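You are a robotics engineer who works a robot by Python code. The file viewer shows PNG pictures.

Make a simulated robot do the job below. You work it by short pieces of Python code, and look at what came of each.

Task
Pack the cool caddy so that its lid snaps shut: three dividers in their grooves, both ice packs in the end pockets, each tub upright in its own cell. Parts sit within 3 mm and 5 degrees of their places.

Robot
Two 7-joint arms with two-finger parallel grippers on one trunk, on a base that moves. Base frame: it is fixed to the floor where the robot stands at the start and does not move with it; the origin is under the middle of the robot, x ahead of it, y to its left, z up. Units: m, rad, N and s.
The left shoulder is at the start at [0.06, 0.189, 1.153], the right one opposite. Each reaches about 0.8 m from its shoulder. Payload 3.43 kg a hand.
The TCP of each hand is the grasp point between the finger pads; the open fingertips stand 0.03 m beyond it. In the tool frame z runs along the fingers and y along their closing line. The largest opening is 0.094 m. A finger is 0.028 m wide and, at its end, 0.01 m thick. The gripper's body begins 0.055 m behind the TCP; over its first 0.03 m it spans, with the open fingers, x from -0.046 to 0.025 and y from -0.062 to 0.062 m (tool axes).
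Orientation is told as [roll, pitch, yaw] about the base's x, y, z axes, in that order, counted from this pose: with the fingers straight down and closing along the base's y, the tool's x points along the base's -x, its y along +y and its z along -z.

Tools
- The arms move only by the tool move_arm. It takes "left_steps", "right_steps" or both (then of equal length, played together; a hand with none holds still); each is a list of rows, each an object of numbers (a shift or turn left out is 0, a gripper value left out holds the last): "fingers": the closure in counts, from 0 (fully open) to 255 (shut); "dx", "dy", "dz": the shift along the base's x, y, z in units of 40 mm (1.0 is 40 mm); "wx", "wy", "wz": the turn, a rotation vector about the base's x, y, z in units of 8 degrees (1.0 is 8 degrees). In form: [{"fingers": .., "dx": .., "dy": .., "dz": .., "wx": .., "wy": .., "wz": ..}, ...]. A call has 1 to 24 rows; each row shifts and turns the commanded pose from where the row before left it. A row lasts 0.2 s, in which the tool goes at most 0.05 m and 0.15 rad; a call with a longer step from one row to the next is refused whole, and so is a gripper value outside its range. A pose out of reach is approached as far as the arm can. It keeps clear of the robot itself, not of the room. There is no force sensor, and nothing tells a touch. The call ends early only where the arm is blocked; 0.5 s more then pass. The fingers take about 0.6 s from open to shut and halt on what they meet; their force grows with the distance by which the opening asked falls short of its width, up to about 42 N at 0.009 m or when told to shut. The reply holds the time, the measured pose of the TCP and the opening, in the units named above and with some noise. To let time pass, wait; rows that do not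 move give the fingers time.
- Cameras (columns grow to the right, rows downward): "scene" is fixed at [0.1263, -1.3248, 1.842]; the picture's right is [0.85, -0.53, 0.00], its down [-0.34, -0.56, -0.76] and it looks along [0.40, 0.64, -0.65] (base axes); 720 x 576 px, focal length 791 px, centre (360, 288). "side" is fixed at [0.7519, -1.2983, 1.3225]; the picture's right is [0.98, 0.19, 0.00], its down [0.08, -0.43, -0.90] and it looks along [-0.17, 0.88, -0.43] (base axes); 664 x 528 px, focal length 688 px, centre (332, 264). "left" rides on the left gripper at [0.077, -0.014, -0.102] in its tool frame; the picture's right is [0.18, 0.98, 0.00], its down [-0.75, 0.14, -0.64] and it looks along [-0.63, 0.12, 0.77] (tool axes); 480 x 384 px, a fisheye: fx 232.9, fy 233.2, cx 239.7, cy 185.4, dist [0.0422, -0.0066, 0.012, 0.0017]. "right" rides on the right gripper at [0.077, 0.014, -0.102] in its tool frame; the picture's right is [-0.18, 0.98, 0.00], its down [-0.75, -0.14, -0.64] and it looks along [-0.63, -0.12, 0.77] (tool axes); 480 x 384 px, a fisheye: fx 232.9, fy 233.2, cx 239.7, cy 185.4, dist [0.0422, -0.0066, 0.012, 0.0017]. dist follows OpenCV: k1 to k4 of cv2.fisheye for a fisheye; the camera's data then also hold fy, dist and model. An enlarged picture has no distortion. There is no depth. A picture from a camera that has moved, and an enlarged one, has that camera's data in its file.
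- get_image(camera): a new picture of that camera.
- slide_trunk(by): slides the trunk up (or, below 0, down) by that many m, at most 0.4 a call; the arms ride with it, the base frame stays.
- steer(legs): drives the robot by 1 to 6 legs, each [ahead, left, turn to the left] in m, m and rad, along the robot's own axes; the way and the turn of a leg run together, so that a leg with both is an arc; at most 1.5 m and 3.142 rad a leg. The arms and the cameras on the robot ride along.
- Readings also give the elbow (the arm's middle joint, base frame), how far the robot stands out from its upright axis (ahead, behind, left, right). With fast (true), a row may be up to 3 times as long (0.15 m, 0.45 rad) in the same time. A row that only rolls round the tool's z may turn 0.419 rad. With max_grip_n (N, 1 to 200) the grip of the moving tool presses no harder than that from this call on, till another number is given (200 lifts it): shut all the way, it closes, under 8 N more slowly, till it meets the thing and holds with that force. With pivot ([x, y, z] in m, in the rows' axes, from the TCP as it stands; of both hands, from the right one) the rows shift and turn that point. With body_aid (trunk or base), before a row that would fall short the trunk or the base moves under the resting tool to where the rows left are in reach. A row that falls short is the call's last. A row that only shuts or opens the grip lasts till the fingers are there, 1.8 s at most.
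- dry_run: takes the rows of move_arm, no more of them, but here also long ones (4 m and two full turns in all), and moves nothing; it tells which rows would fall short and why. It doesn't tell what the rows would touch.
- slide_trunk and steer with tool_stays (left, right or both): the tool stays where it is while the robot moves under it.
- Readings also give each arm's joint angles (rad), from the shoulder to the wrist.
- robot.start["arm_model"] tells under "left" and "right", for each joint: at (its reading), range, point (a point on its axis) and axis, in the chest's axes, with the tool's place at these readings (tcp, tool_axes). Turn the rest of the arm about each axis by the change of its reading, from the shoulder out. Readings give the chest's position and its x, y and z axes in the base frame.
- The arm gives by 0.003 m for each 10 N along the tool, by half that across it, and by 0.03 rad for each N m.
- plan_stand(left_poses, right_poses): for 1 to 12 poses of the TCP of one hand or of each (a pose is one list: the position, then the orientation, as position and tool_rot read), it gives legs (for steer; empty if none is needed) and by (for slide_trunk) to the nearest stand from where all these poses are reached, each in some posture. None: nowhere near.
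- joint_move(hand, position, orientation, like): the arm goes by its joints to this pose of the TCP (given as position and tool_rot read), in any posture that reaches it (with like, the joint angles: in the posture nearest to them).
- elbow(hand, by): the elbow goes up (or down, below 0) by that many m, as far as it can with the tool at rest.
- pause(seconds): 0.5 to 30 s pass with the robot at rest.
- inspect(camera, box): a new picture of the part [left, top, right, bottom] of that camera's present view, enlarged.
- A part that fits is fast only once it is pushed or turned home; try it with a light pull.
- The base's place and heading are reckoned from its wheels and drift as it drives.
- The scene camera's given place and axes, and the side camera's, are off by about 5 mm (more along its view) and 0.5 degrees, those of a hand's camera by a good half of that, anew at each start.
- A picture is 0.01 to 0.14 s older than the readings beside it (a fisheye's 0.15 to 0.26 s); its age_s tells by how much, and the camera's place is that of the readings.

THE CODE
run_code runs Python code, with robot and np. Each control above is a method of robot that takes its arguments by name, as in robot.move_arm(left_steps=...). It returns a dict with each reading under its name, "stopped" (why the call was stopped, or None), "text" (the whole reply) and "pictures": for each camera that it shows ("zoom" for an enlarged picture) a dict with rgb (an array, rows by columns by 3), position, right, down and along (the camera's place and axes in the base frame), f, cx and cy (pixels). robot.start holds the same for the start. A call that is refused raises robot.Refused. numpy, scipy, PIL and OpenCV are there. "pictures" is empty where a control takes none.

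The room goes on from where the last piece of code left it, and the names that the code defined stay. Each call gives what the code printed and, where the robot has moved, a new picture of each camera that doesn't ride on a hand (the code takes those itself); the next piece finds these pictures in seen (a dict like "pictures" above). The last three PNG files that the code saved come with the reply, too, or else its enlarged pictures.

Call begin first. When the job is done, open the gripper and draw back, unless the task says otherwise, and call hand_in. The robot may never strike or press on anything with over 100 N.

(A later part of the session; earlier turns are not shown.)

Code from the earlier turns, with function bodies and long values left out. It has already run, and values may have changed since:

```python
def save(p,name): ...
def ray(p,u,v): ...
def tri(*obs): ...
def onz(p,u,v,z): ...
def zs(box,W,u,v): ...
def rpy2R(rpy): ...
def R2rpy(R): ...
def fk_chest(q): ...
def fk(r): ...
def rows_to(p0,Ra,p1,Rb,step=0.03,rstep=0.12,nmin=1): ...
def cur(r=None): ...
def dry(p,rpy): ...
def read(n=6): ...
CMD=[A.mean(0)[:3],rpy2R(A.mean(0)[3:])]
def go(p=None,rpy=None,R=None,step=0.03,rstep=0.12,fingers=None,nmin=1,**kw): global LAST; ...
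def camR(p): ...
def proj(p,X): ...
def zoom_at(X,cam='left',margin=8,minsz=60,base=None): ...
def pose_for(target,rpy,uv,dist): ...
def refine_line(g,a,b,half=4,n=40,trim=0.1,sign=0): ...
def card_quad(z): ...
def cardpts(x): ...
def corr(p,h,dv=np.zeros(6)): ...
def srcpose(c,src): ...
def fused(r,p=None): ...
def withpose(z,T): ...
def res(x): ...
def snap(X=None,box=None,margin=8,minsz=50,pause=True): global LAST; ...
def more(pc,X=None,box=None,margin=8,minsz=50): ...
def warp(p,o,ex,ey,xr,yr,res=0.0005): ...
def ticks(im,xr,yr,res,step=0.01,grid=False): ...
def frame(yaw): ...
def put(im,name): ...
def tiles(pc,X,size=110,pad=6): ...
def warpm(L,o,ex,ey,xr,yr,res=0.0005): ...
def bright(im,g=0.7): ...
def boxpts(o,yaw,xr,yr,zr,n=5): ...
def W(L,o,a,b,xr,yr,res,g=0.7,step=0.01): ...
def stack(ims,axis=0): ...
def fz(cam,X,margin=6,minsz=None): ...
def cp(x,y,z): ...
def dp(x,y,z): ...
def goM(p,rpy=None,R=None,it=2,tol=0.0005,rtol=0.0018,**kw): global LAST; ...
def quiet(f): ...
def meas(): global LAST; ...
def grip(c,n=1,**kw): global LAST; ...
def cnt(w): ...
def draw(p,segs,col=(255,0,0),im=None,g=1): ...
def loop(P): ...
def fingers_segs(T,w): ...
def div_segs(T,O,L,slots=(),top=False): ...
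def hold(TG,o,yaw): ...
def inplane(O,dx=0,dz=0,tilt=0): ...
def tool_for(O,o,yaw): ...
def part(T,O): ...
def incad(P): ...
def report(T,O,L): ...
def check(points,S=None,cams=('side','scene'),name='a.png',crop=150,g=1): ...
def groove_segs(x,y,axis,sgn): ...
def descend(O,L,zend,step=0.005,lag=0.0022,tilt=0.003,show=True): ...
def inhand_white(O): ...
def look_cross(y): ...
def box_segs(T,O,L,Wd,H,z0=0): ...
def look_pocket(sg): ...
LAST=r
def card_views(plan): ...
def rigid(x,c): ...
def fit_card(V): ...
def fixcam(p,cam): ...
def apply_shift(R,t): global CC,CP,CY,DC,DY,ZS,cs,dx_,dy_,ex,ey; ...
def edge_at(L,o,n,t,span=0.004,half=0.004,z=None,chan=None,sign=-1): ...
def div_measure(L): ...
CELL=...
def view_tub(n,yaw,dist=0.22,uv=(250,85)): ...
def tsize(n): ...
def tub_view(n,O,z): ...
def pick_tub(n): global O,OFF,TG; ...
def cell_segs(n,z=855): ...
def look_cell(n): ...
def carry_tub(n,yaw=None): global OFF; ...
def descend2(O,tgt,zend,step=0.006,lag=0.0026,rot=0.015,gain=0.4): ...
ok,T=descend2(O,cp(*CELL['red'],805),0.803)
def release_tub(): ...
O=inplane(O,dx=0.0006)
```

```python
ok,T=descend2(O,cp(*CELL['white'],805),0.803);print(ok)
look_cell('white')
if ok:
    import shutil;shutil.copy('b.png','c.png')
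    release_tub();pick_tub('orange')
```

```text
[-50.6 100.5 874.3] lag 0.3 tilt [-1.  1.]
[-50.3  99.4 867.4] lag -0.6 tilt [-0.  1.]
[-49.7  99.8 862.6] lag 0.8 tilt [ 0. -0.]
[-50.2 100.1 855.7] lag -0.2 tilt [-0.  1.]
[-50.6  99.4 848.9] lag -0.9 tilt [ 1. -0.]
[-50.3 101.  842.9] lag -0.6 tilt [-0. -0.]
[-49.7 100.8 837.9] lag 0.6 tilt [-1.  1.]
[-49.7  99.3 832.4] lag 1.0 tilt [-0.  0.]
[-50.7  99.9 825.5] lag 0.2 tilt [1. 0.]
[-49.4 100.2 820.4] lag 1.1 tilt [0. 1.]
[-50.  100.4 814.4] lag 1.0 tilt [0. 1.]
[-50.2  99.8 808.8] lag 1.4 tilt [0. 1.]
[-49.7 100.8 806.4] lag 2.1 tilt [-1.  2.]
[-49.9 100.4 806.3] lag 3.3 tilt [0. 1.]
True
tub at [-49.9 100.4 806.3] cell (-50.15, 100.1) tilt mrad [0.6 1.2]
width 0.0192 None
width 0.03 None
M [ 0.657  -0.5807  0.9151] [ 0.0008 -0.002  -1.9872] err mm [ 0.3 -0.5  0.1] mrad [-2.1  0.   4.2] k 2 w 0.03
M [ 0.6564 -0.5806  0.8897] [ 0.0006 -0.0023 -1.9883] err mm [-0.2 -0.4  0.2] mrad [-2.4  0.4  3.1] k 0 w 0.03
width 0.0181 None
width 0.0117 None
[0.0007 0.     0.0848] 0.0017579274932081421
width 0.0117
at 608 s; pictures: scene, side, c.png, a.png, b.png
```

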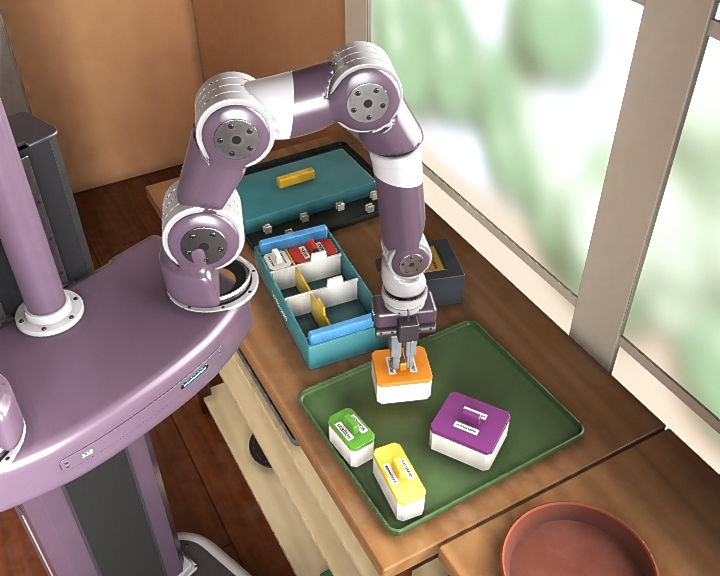

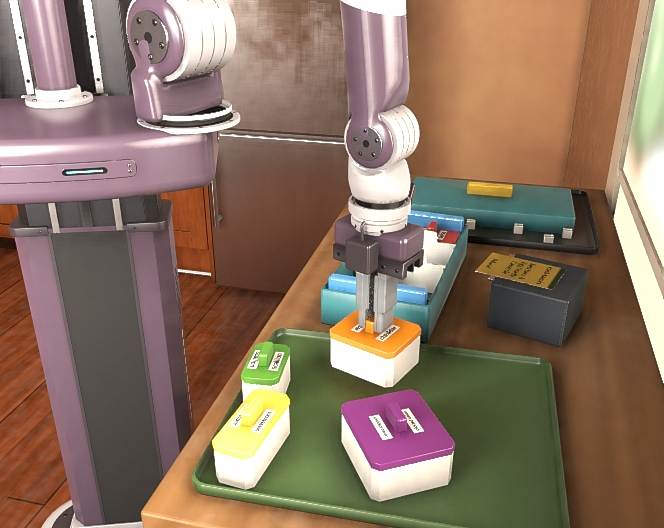

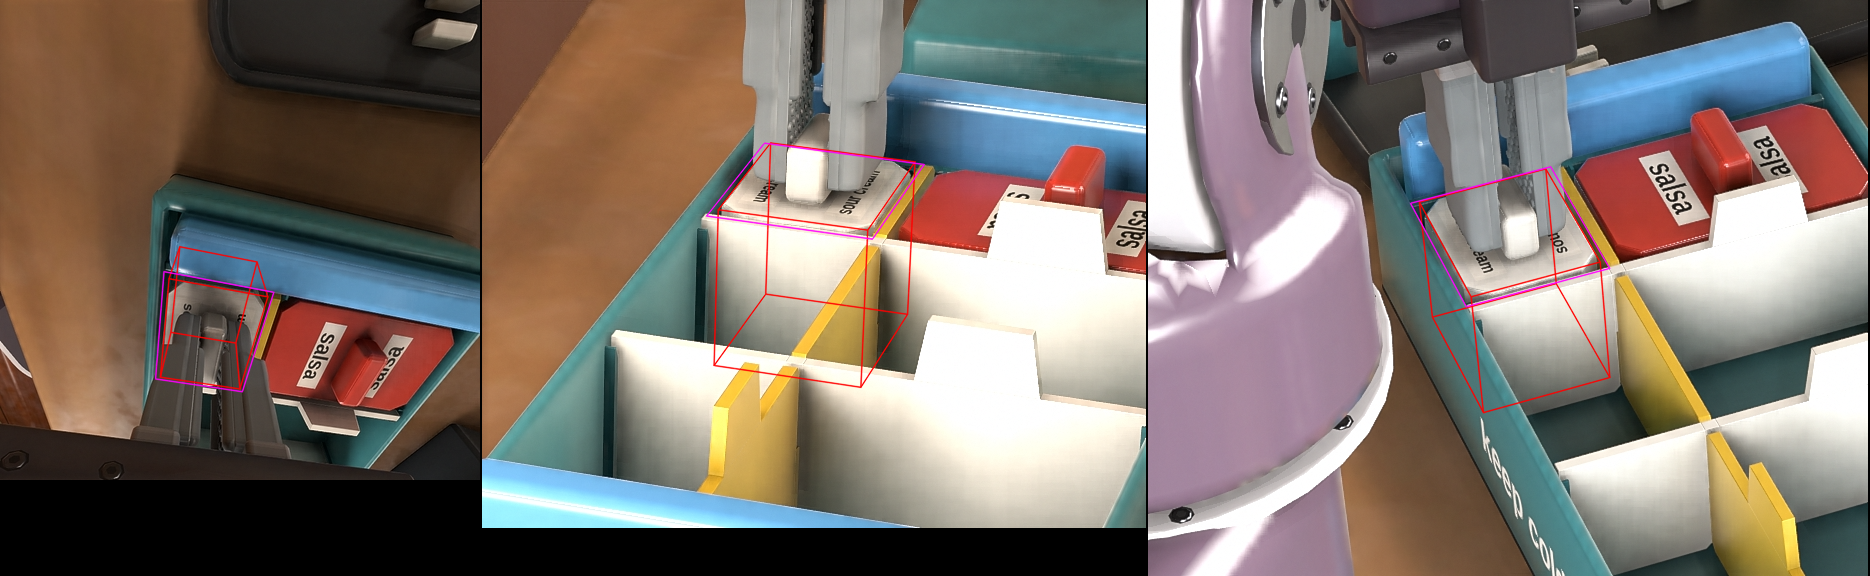

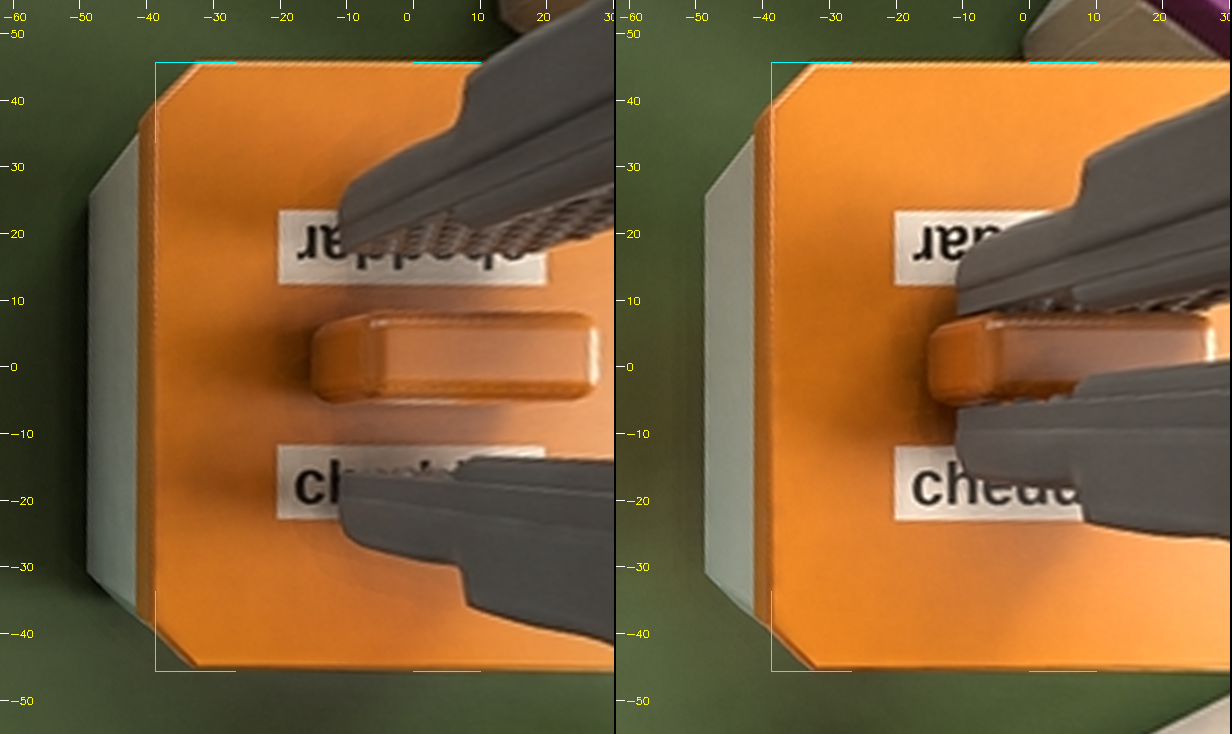

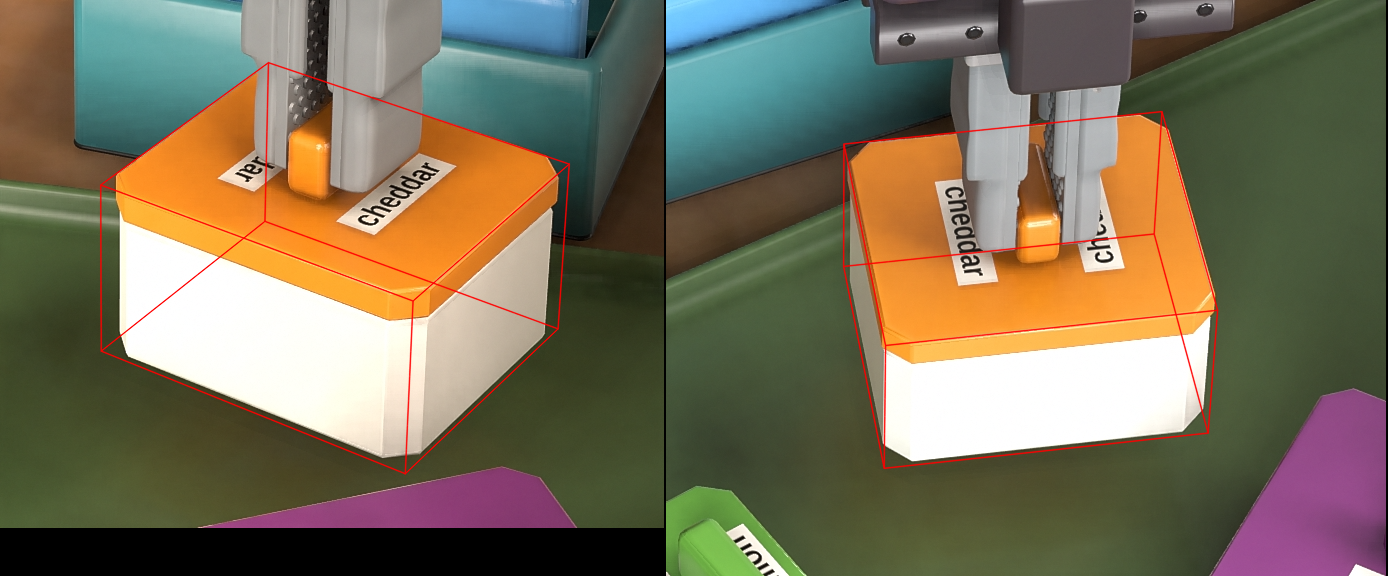

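```python
carry_tub('orange');shutil.copy('b.png','c.png')
ok,T=descend2(O,cp(*CELL['orange'],805),0.803);print(ok)
look_cell('orange')
```

```text
M [ 0.6935 -0.2698  0.9772] [ 0.0036 -0.0077 -1.7314] err mm [-0.   1.4 -0.6] mrad [-6.4 -2.6 -2.4] k 1 w 0.0117
M [ 0.6932 -0.2717  0.9647] [ 0.0064 -0.0016 -1.7316] err mm [-0.4 -0.4 -0.1] mrad [-0.8 -6.3 -2.6] k 3 w 0.0117
tub at [ 27.1  24.6 879.9] cell (26.85, 25.05) tilt mrad [-0.2  6.4]
[ 27.5  24.7 873.7] lag -0.2 tilt [-0.  1.]
[ 27.9  25.1 867.7] lag -0.1 tilt [ 0. -0.]
[ 26.5  24.7 862.2] lag 0.4 tilt [0. 0.]
[ 27.5  25.2 856. ] lag 0.2 tilt [-0.  0.]
[ 26.5  25.3 850. ] lag 0.2 tilt [0. 0.]
[ 26.4  24.9 843.2] lag -0.6 tilt [-0.  0.]
[ 27.6  25.1 837. ] lag -0.6 tilt [-1.  0.]
[ 26.5  25.5 831.8] lag 0.4 tilt [-0. -0.]
[ 26.9  25.  825.7] lag 0.3 tilt [-1.  1.]
[ 27.1  25.3 819.1] lag -0.3 tilt [-0.  1.]
[ 27.1  24.5 812.9] lag -0.5 tilt [0. 0.]
[ 27.   25.  807.9] lag 0.7 tilt [-0.  1.]
[ 27.1  24.6 806.4] lag 2.1 tilt [ 1. -4.]
[ 27.2  24.8 806.3] lag 3.3 tilt [ 0. -3.]
True
tub at [ 27.2  24.8 806.3] cell (26.85, 25.05) tilt mrad [0.2 3. ]
at 641 s; pictures: scene, side, c.png, b.png, a.png
```

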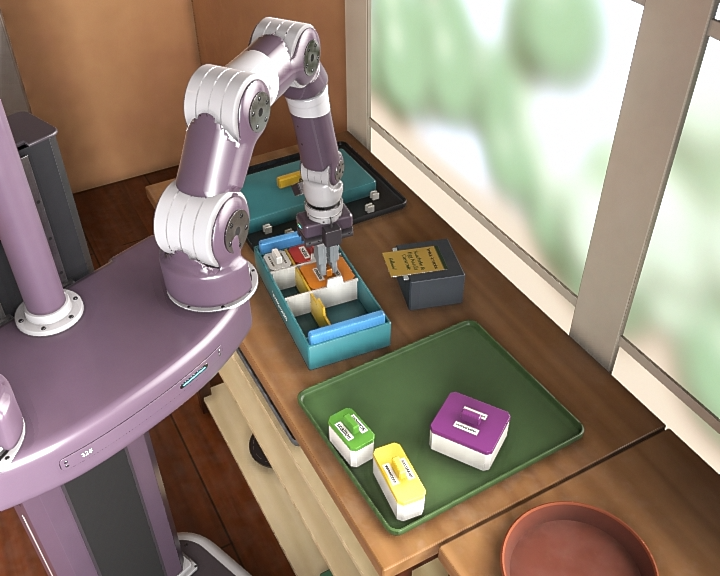

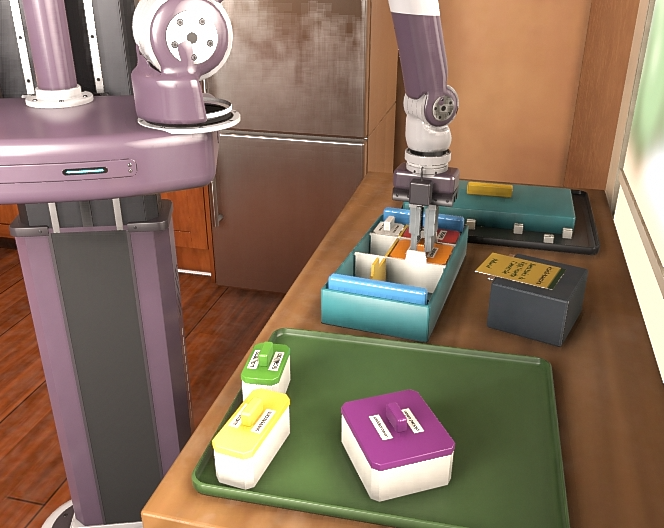

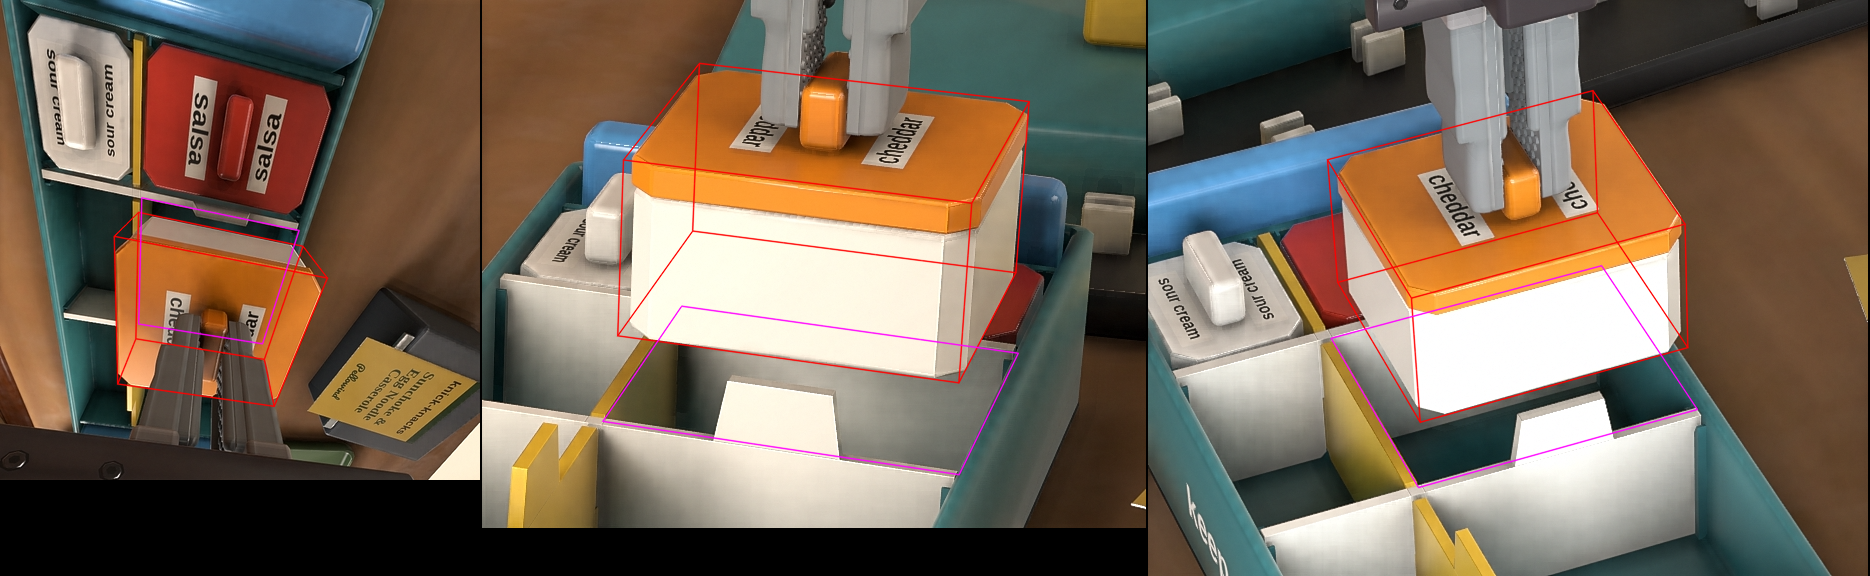

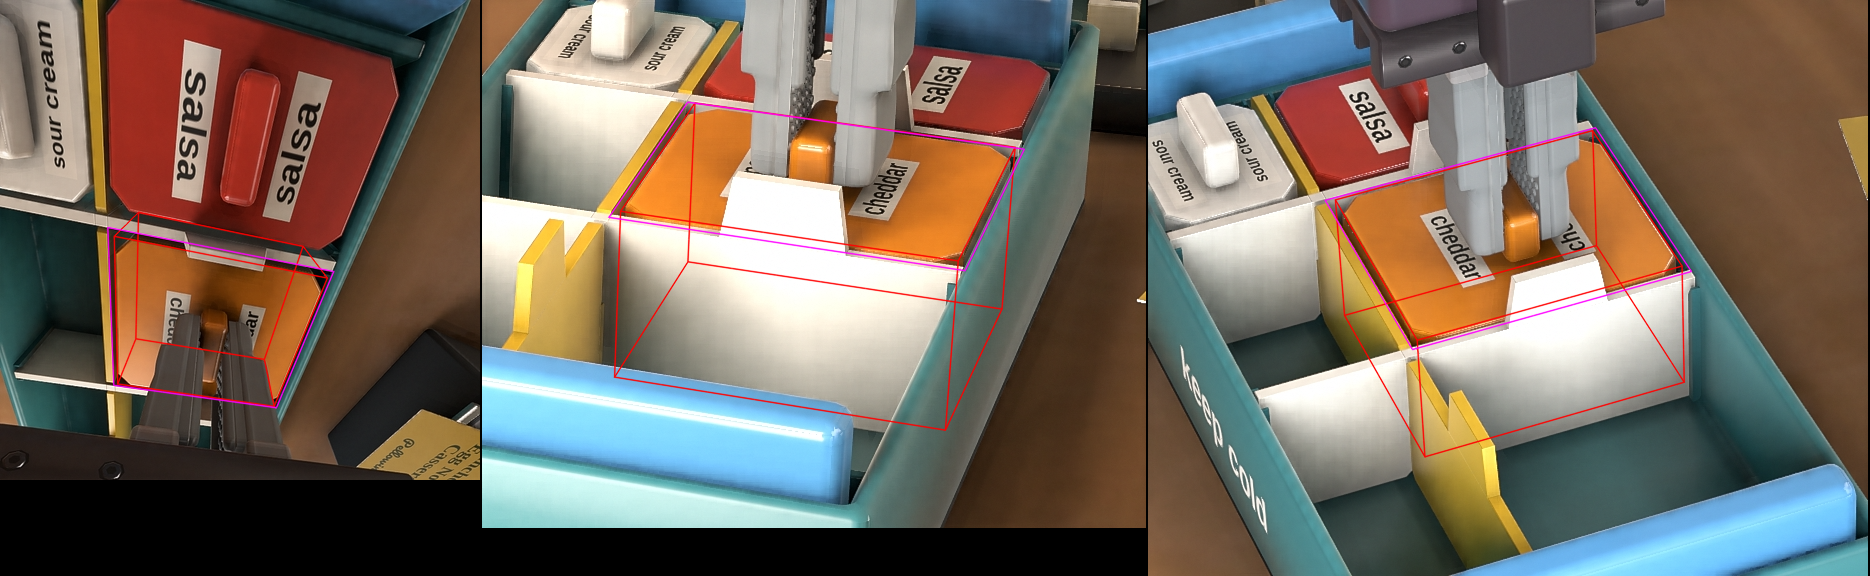

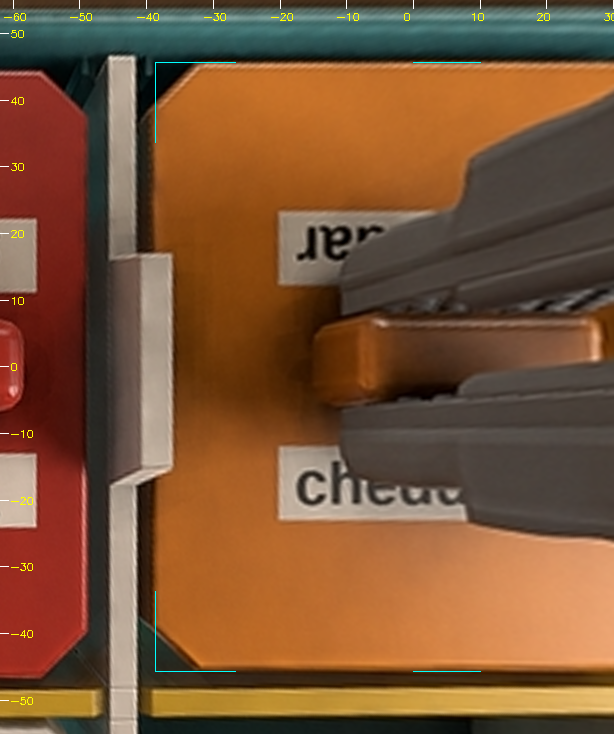

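```python
release_tub();quiet(lambda:go([0.62,-0.55,0.97]));pick_tub('green')
```

```text
width 0.0193 None
width 0.0303 None
M [ 0.5296 -0.6259  0.9154] [ 0.0042  0.0021 -1.5363] err mm [ 0.5 -0.1  0.4] mrad [ 2.2 -4.1  1.4] k 2 w 0.0303
M [ 0.5292 -0.6266  0.8888] [ 0.0006 -0.0032 -1.5372] err mm [ 0.1 -0.8 -0.7] mrad [-3.2 -0.7  0.4] k 2 w 0.0303
width 0.0182 None
width 0.0108 None
[0.0001 0.     0.0841] 0.0016666777824657648
width 0.0108
at 662 s; pictures: scene, side, a.png, b.png
```

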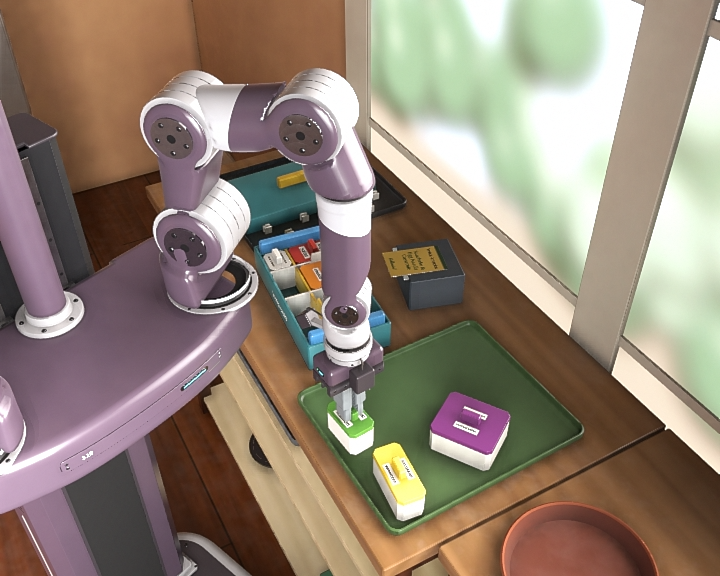

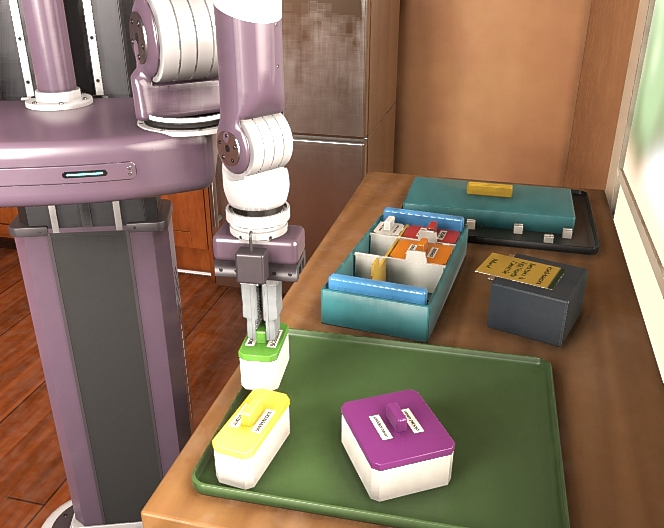

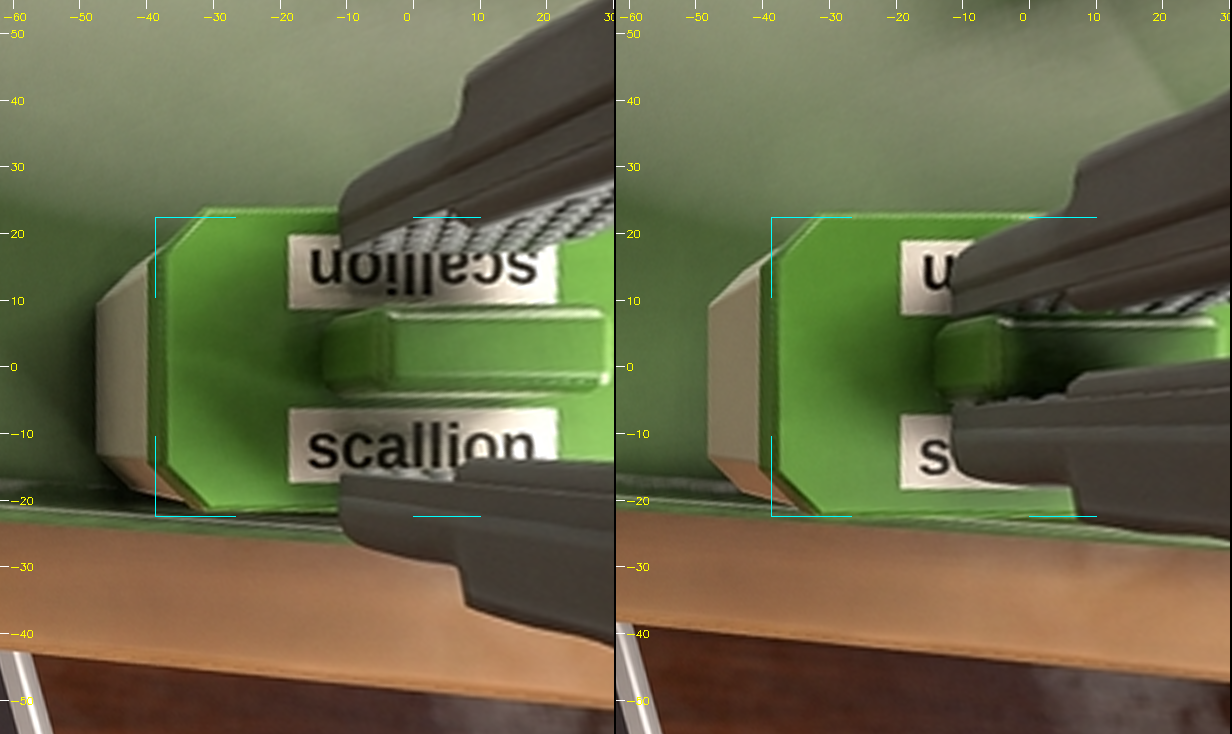

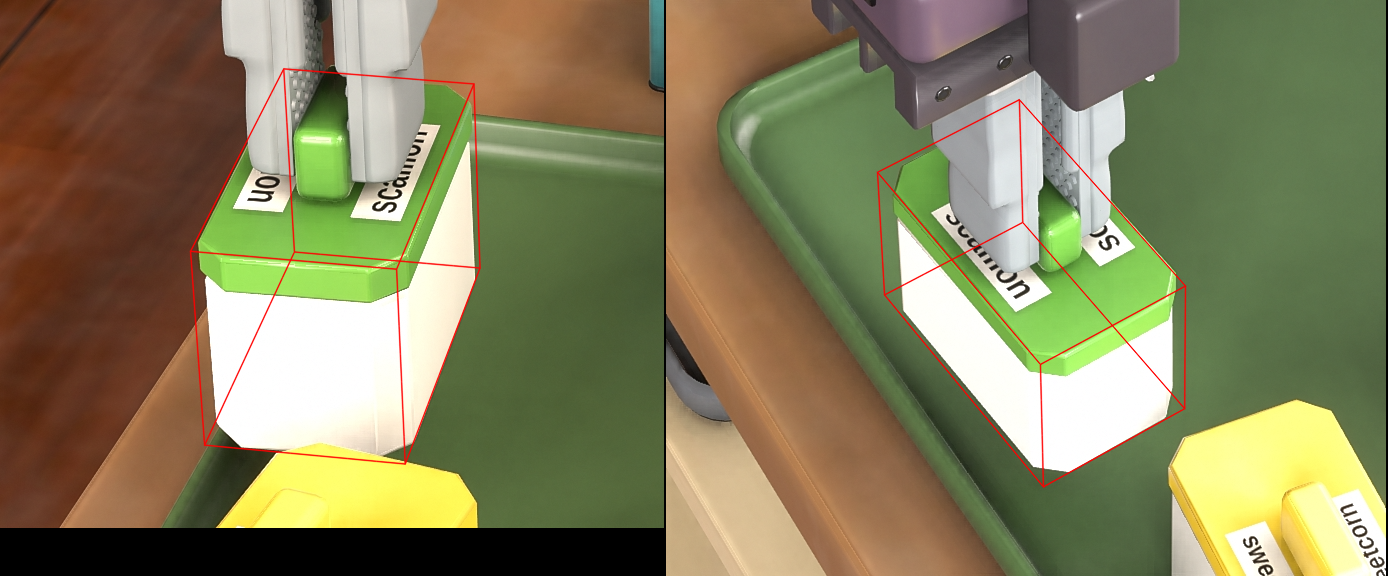

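```python
O=inplane(O,dx=0.001)
quiet(lambda:go(np.r_[CMD[0][:2],0.99],step=0.015));quiet(lambda:go([0.64,-0.52,0.99],step=0.02))
carry_tub('green');shutil.copy('b.png','c.png')
ok,T=descend2(O,cp(*CELL['green'],805),0.803);print(ok)
look_cell('green')
```

```text
M [ 0.6182 -0.2576  0.9761] [ 0.0015  0.0012 -1.7258] err mm [ 0.4  0.  -0.9] mrad [ 2.6 -2.   3.2] k 1 w 0.0108
M [ 0.6176 -0.2574  0.9638] [ 0.0017  0.0019 -1.7254] err mm [-0.1  0.3 -0.2] mrad [ 3.2 -2.2  3.5] k 0 w 0.0108
tub at [-50.2  25.5 879.8] cell (-50.15, 25.05) tilt mrad [-3.   1.7]
[-49.9  25.8 873.9] lag 0.1 tilt [1. 0.]
[-49.6  25.1 868.1] lag 0.3 tilt [-0.  1.]
[-50.4  25.4 862.4] lag 0.6 tilt [1. 0.]
[-49.9  25.5 855.4] lag -0.3 tilt [-0.  0.]
[-49.8  24.7 849.5] lag -0.2 tilt [ 1. -0.]
[-50.5  24.8 843.6] lag -0.0 tilt [ 1. -0.]
[-49.9  24.1 838.1] lag 0.5 tilt [1. 0.]
[-50.3  24.6 831.4] lag -0.2 tilt [ 1. -0.]
[-50.5  24.8 826.5] lag 0.9 tilt [ 1. -0.]
[-50.3  25.8 819.7] lag 0.1 tilt [0. 0.]
[-50.2  25.  813.6] lag 0.1 tilt [1. 0.]
[-50.4  25.5 807.7] lag 0.1 tilt [ 0. -0.]
[-50.7  25.7 806.2] lag 1.6 tilt [ 2. -1.]
[-50.5  26.1 805.5] lag 2.5 tilt [ 3. -2.]
True
tub at [-50.5  26.  805.5] cell (-50.15, 25.05) tilt mrad [-1.  -0.1]
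at 693 s; pictures: scene, side, c.png, b.png, a.png
```

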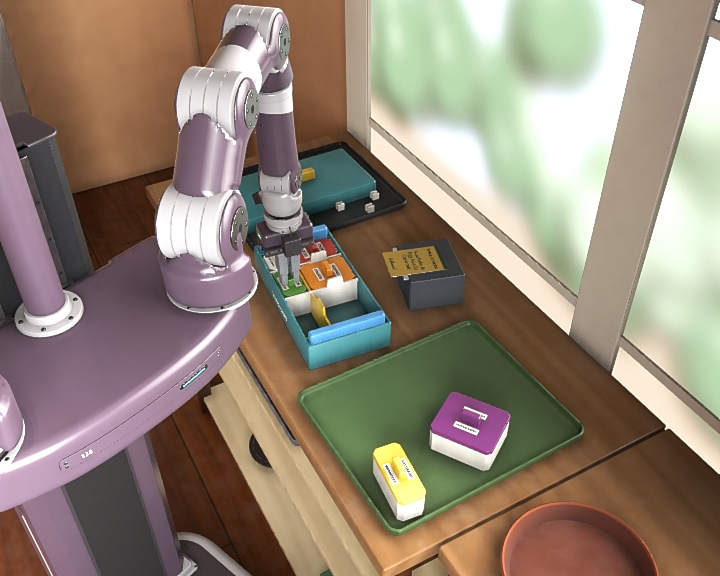

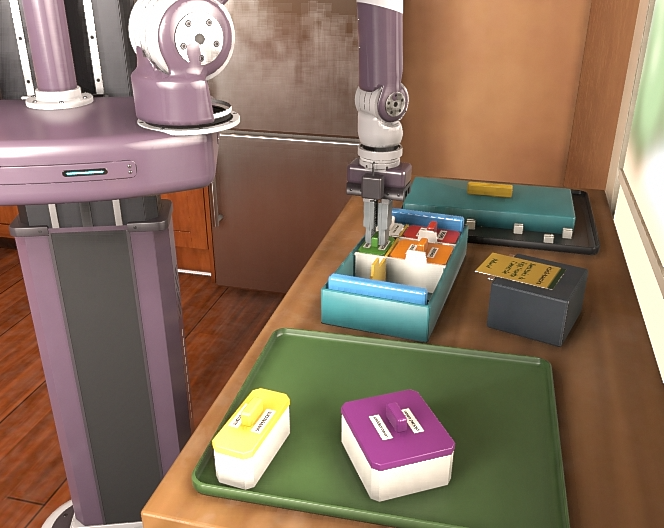

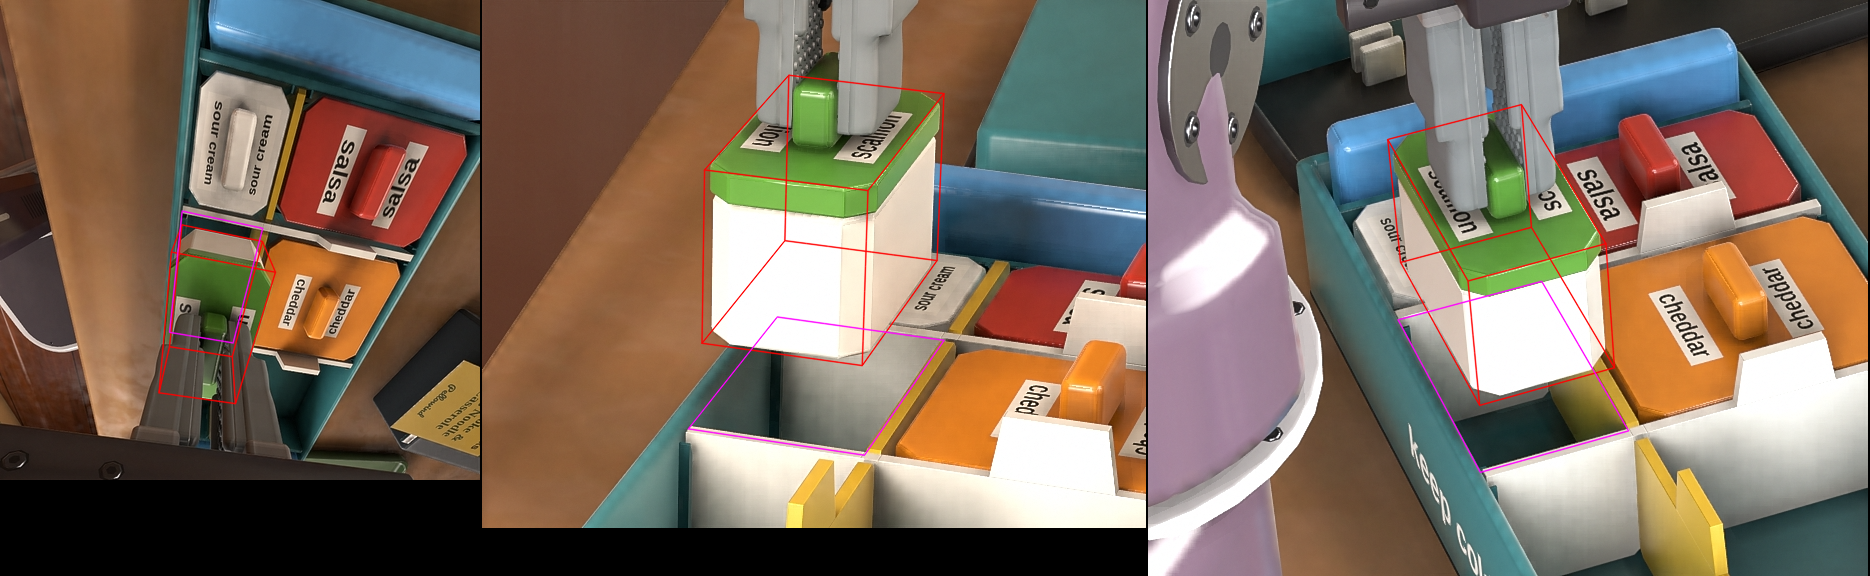

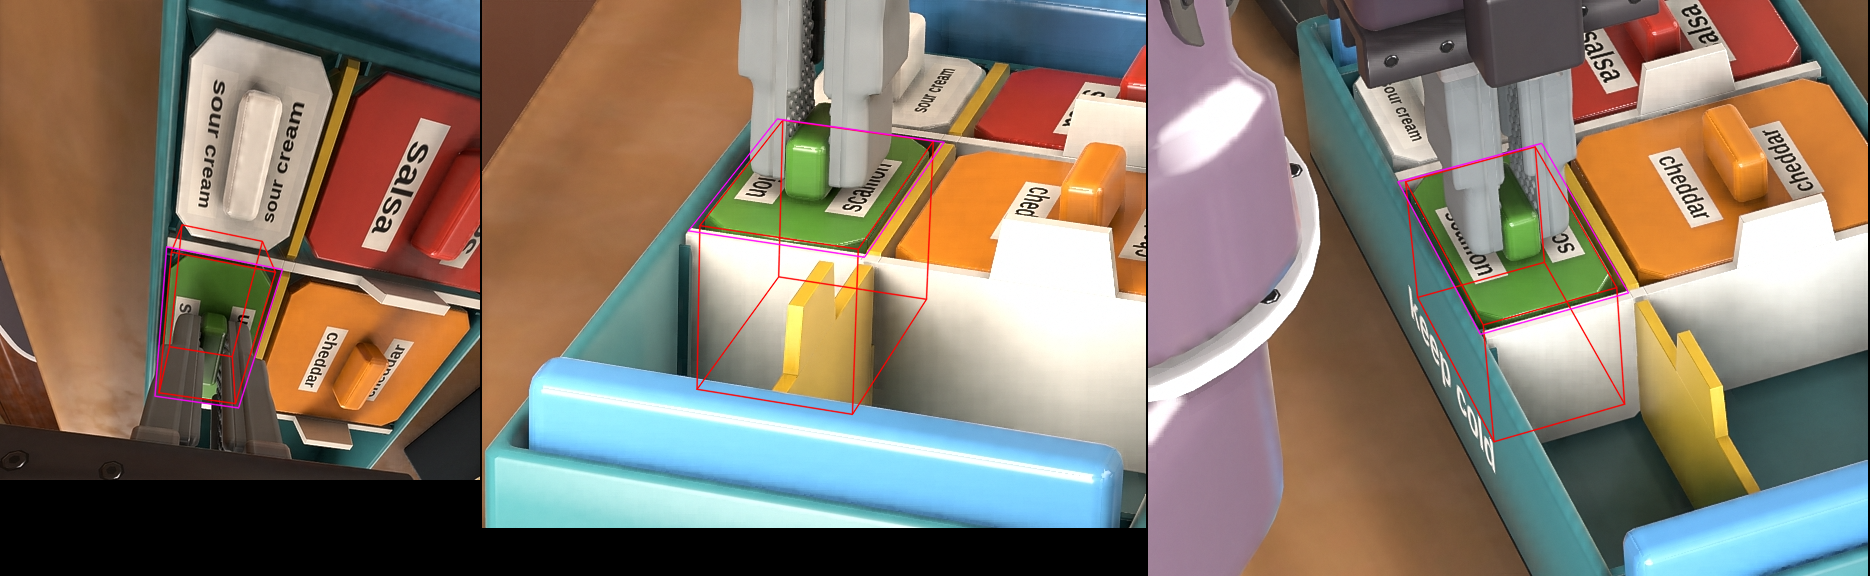

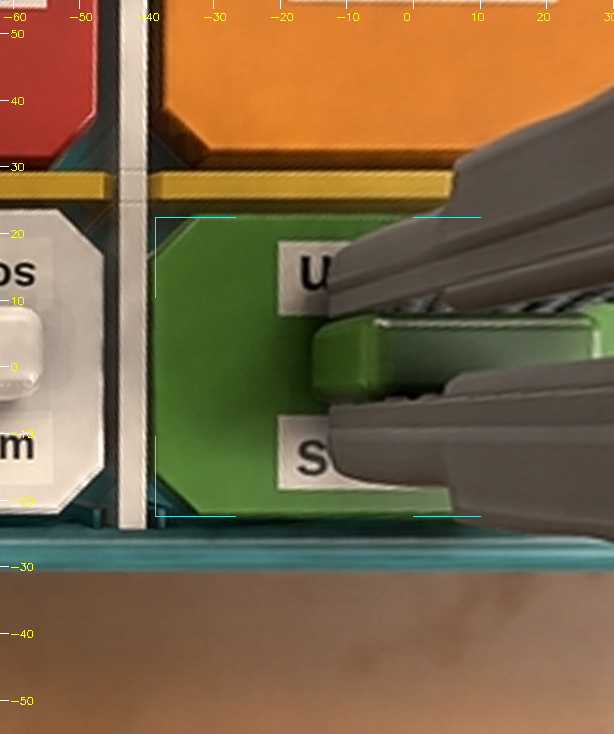

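```python
release_tub();quiet(lambda:go([0.64,-0.55,0.97]));pick_tub('yellow')
```

```text
width 0.0192 None
width 0.0298 None
M [ 0.5458 -0.7355  0.9151] [-0.001   0.0016 -1.7453] err mm [0.2 1.  0.1] mrad [ 1.8  0.7 -0. ] k 2 w 0.0298
M [ 0.5458 -0.7367  0.8892] [-0.0016 -0.0022 -1.7359] err mm [ 0.2 -0.2 -0.3] mrad [-1.9  1.9  9.4] k 2 w 0.0298
width 0.0183 None
width 0.0115 None
[0.0003 0.     0.0841] 7.699303083839575e-05
width 0.0115
at 715 s; pictures: scene, side, a.png, b.png
```

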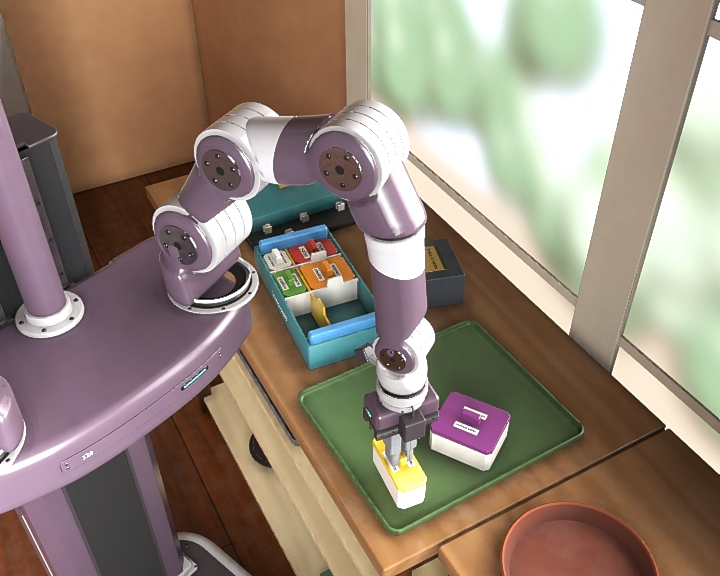

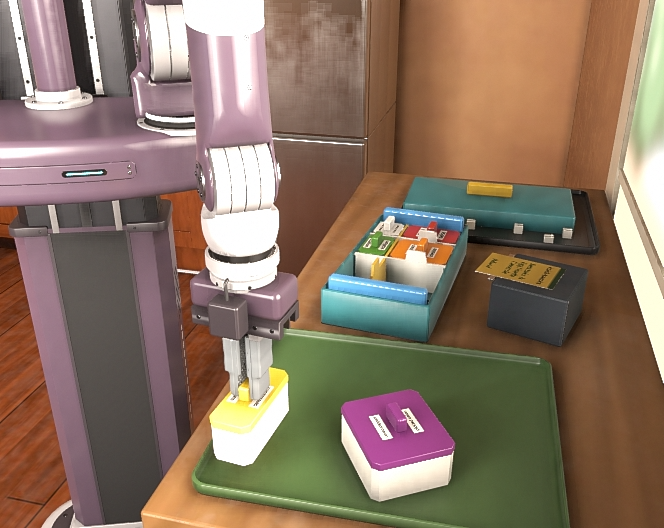

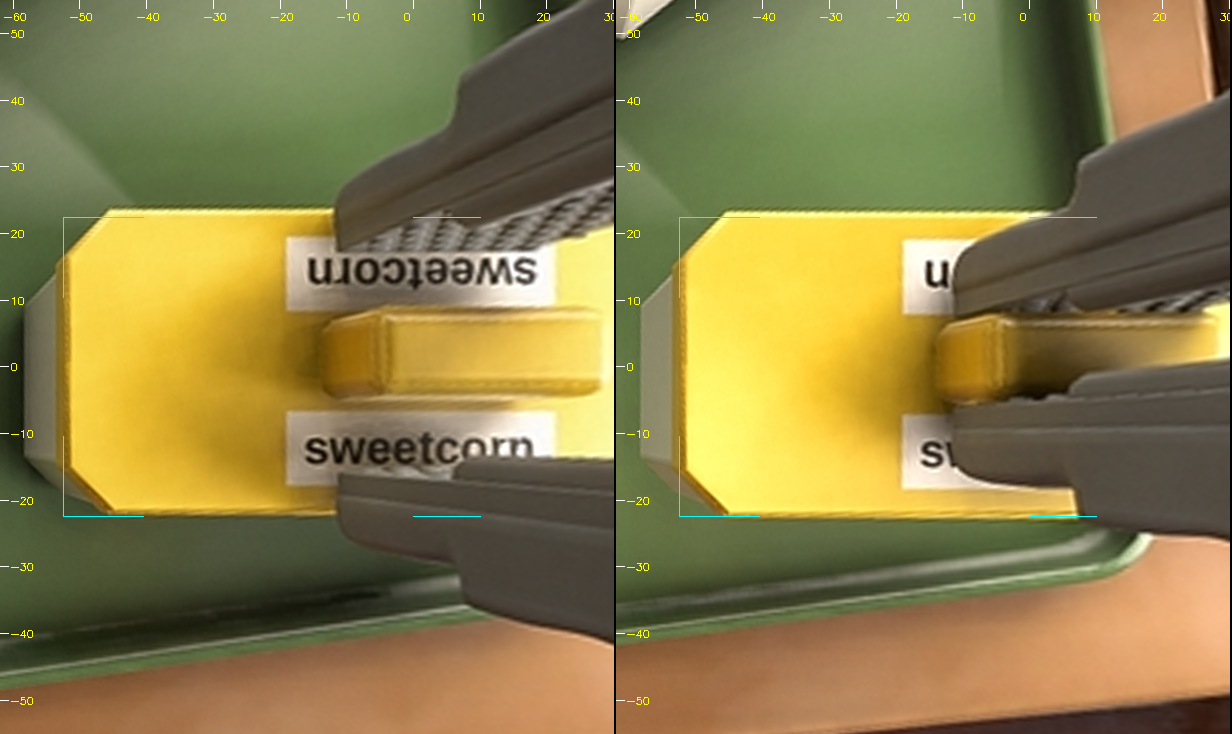

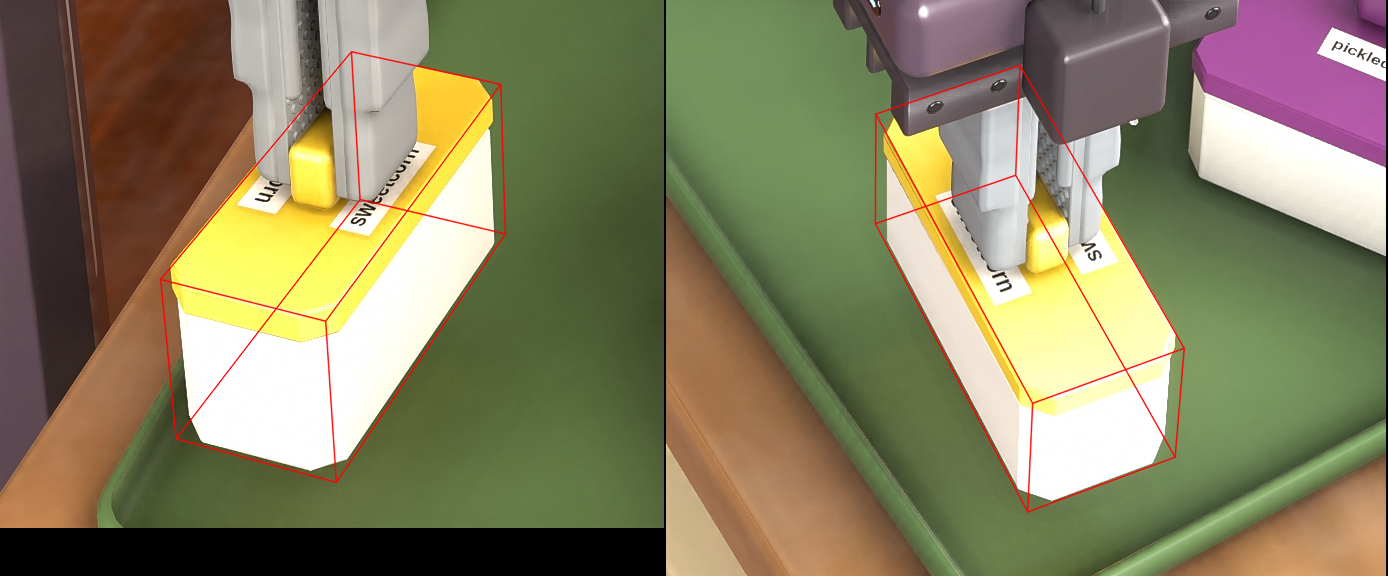

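```python
O=inplane(O,dx=0.0012)
quiet(lambda:go(np.r_[CMD[0][:2],0.99],step=0.015));quiet(lambda:go([0.64,-0.52,0.99],step=0.02))
carry_tub('yellow');shutil.copy('b.png','c.png')
ok,T=descend2(O,cp(*CELL['yellow'],805),0.8035);print(ok)
look_cell('yellow')
```

```text
M [ 0.6015 -0.3566  0.9771] [ 0.0039  0.0042 -1.7273] err mm [-0.5  0.   0.1] mrad [ 3.6 -4.5  1.6] k 1 w 0.0113
M [ 0.6016 -0.3561  0.9639] [-0.0012 -0.0033 -1.727 ] err mm [-0.3  0.5 -0.2] mrad [-3.   1.7  1.9] k 1 w 0.0113
tub at [-50.7 -74.9 879.8] cell (-50.15, -75.05) tilt mrad [ 3.3 -1.2]
[-49.4 -75.6 874.4] lag 0.6 tilt [1. 1.]
[-49.1 -74.4 868.3] lag 0.5 tilt [1. 1.]
[-50.7 -74.5 862.3] lag 0.5 tilt [2. 1.]
[-49.6 -75.1 856.1] lag 0.3 tilt [1. 2.]
[-50.6 -75.4 849.5] lag -0.3 tilt [1. 1.]
[-50.4 -74.5 843.3] lag -0.4 tilt [1. 1.]
[-50.6 -75.9 837.4] lag -0.2 tilt [2. 1.]
[-49.  -75.4 831.6] lag 0.1 tilt [1. 2.]
[-50.2 -75.1 825.1] lag -0.4 tilt [1. 1.]
[-50.7 -74.5 819.7] lag 0.3 tilt [1. 1.]
[-50.6 -74.7 814.7] lag 1.3 tilt [2. 1.]
[-50.  -74.9 808.1] lag 0.7 tilt [2. 1.]
[-49.9 -74.3 806.1] lag 1.7 tilt [-1.  3.]
[-48.9 -74.9 805.6] lag 2.1 tilt [-3.  3.]
True
tub at [-49.2 -75.2 805.5] cell (-50.15, -75.05) tilt mrad [0.7 1.2]
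at 750 s; pictures: scene, side, c.png, b.png, a.png
```

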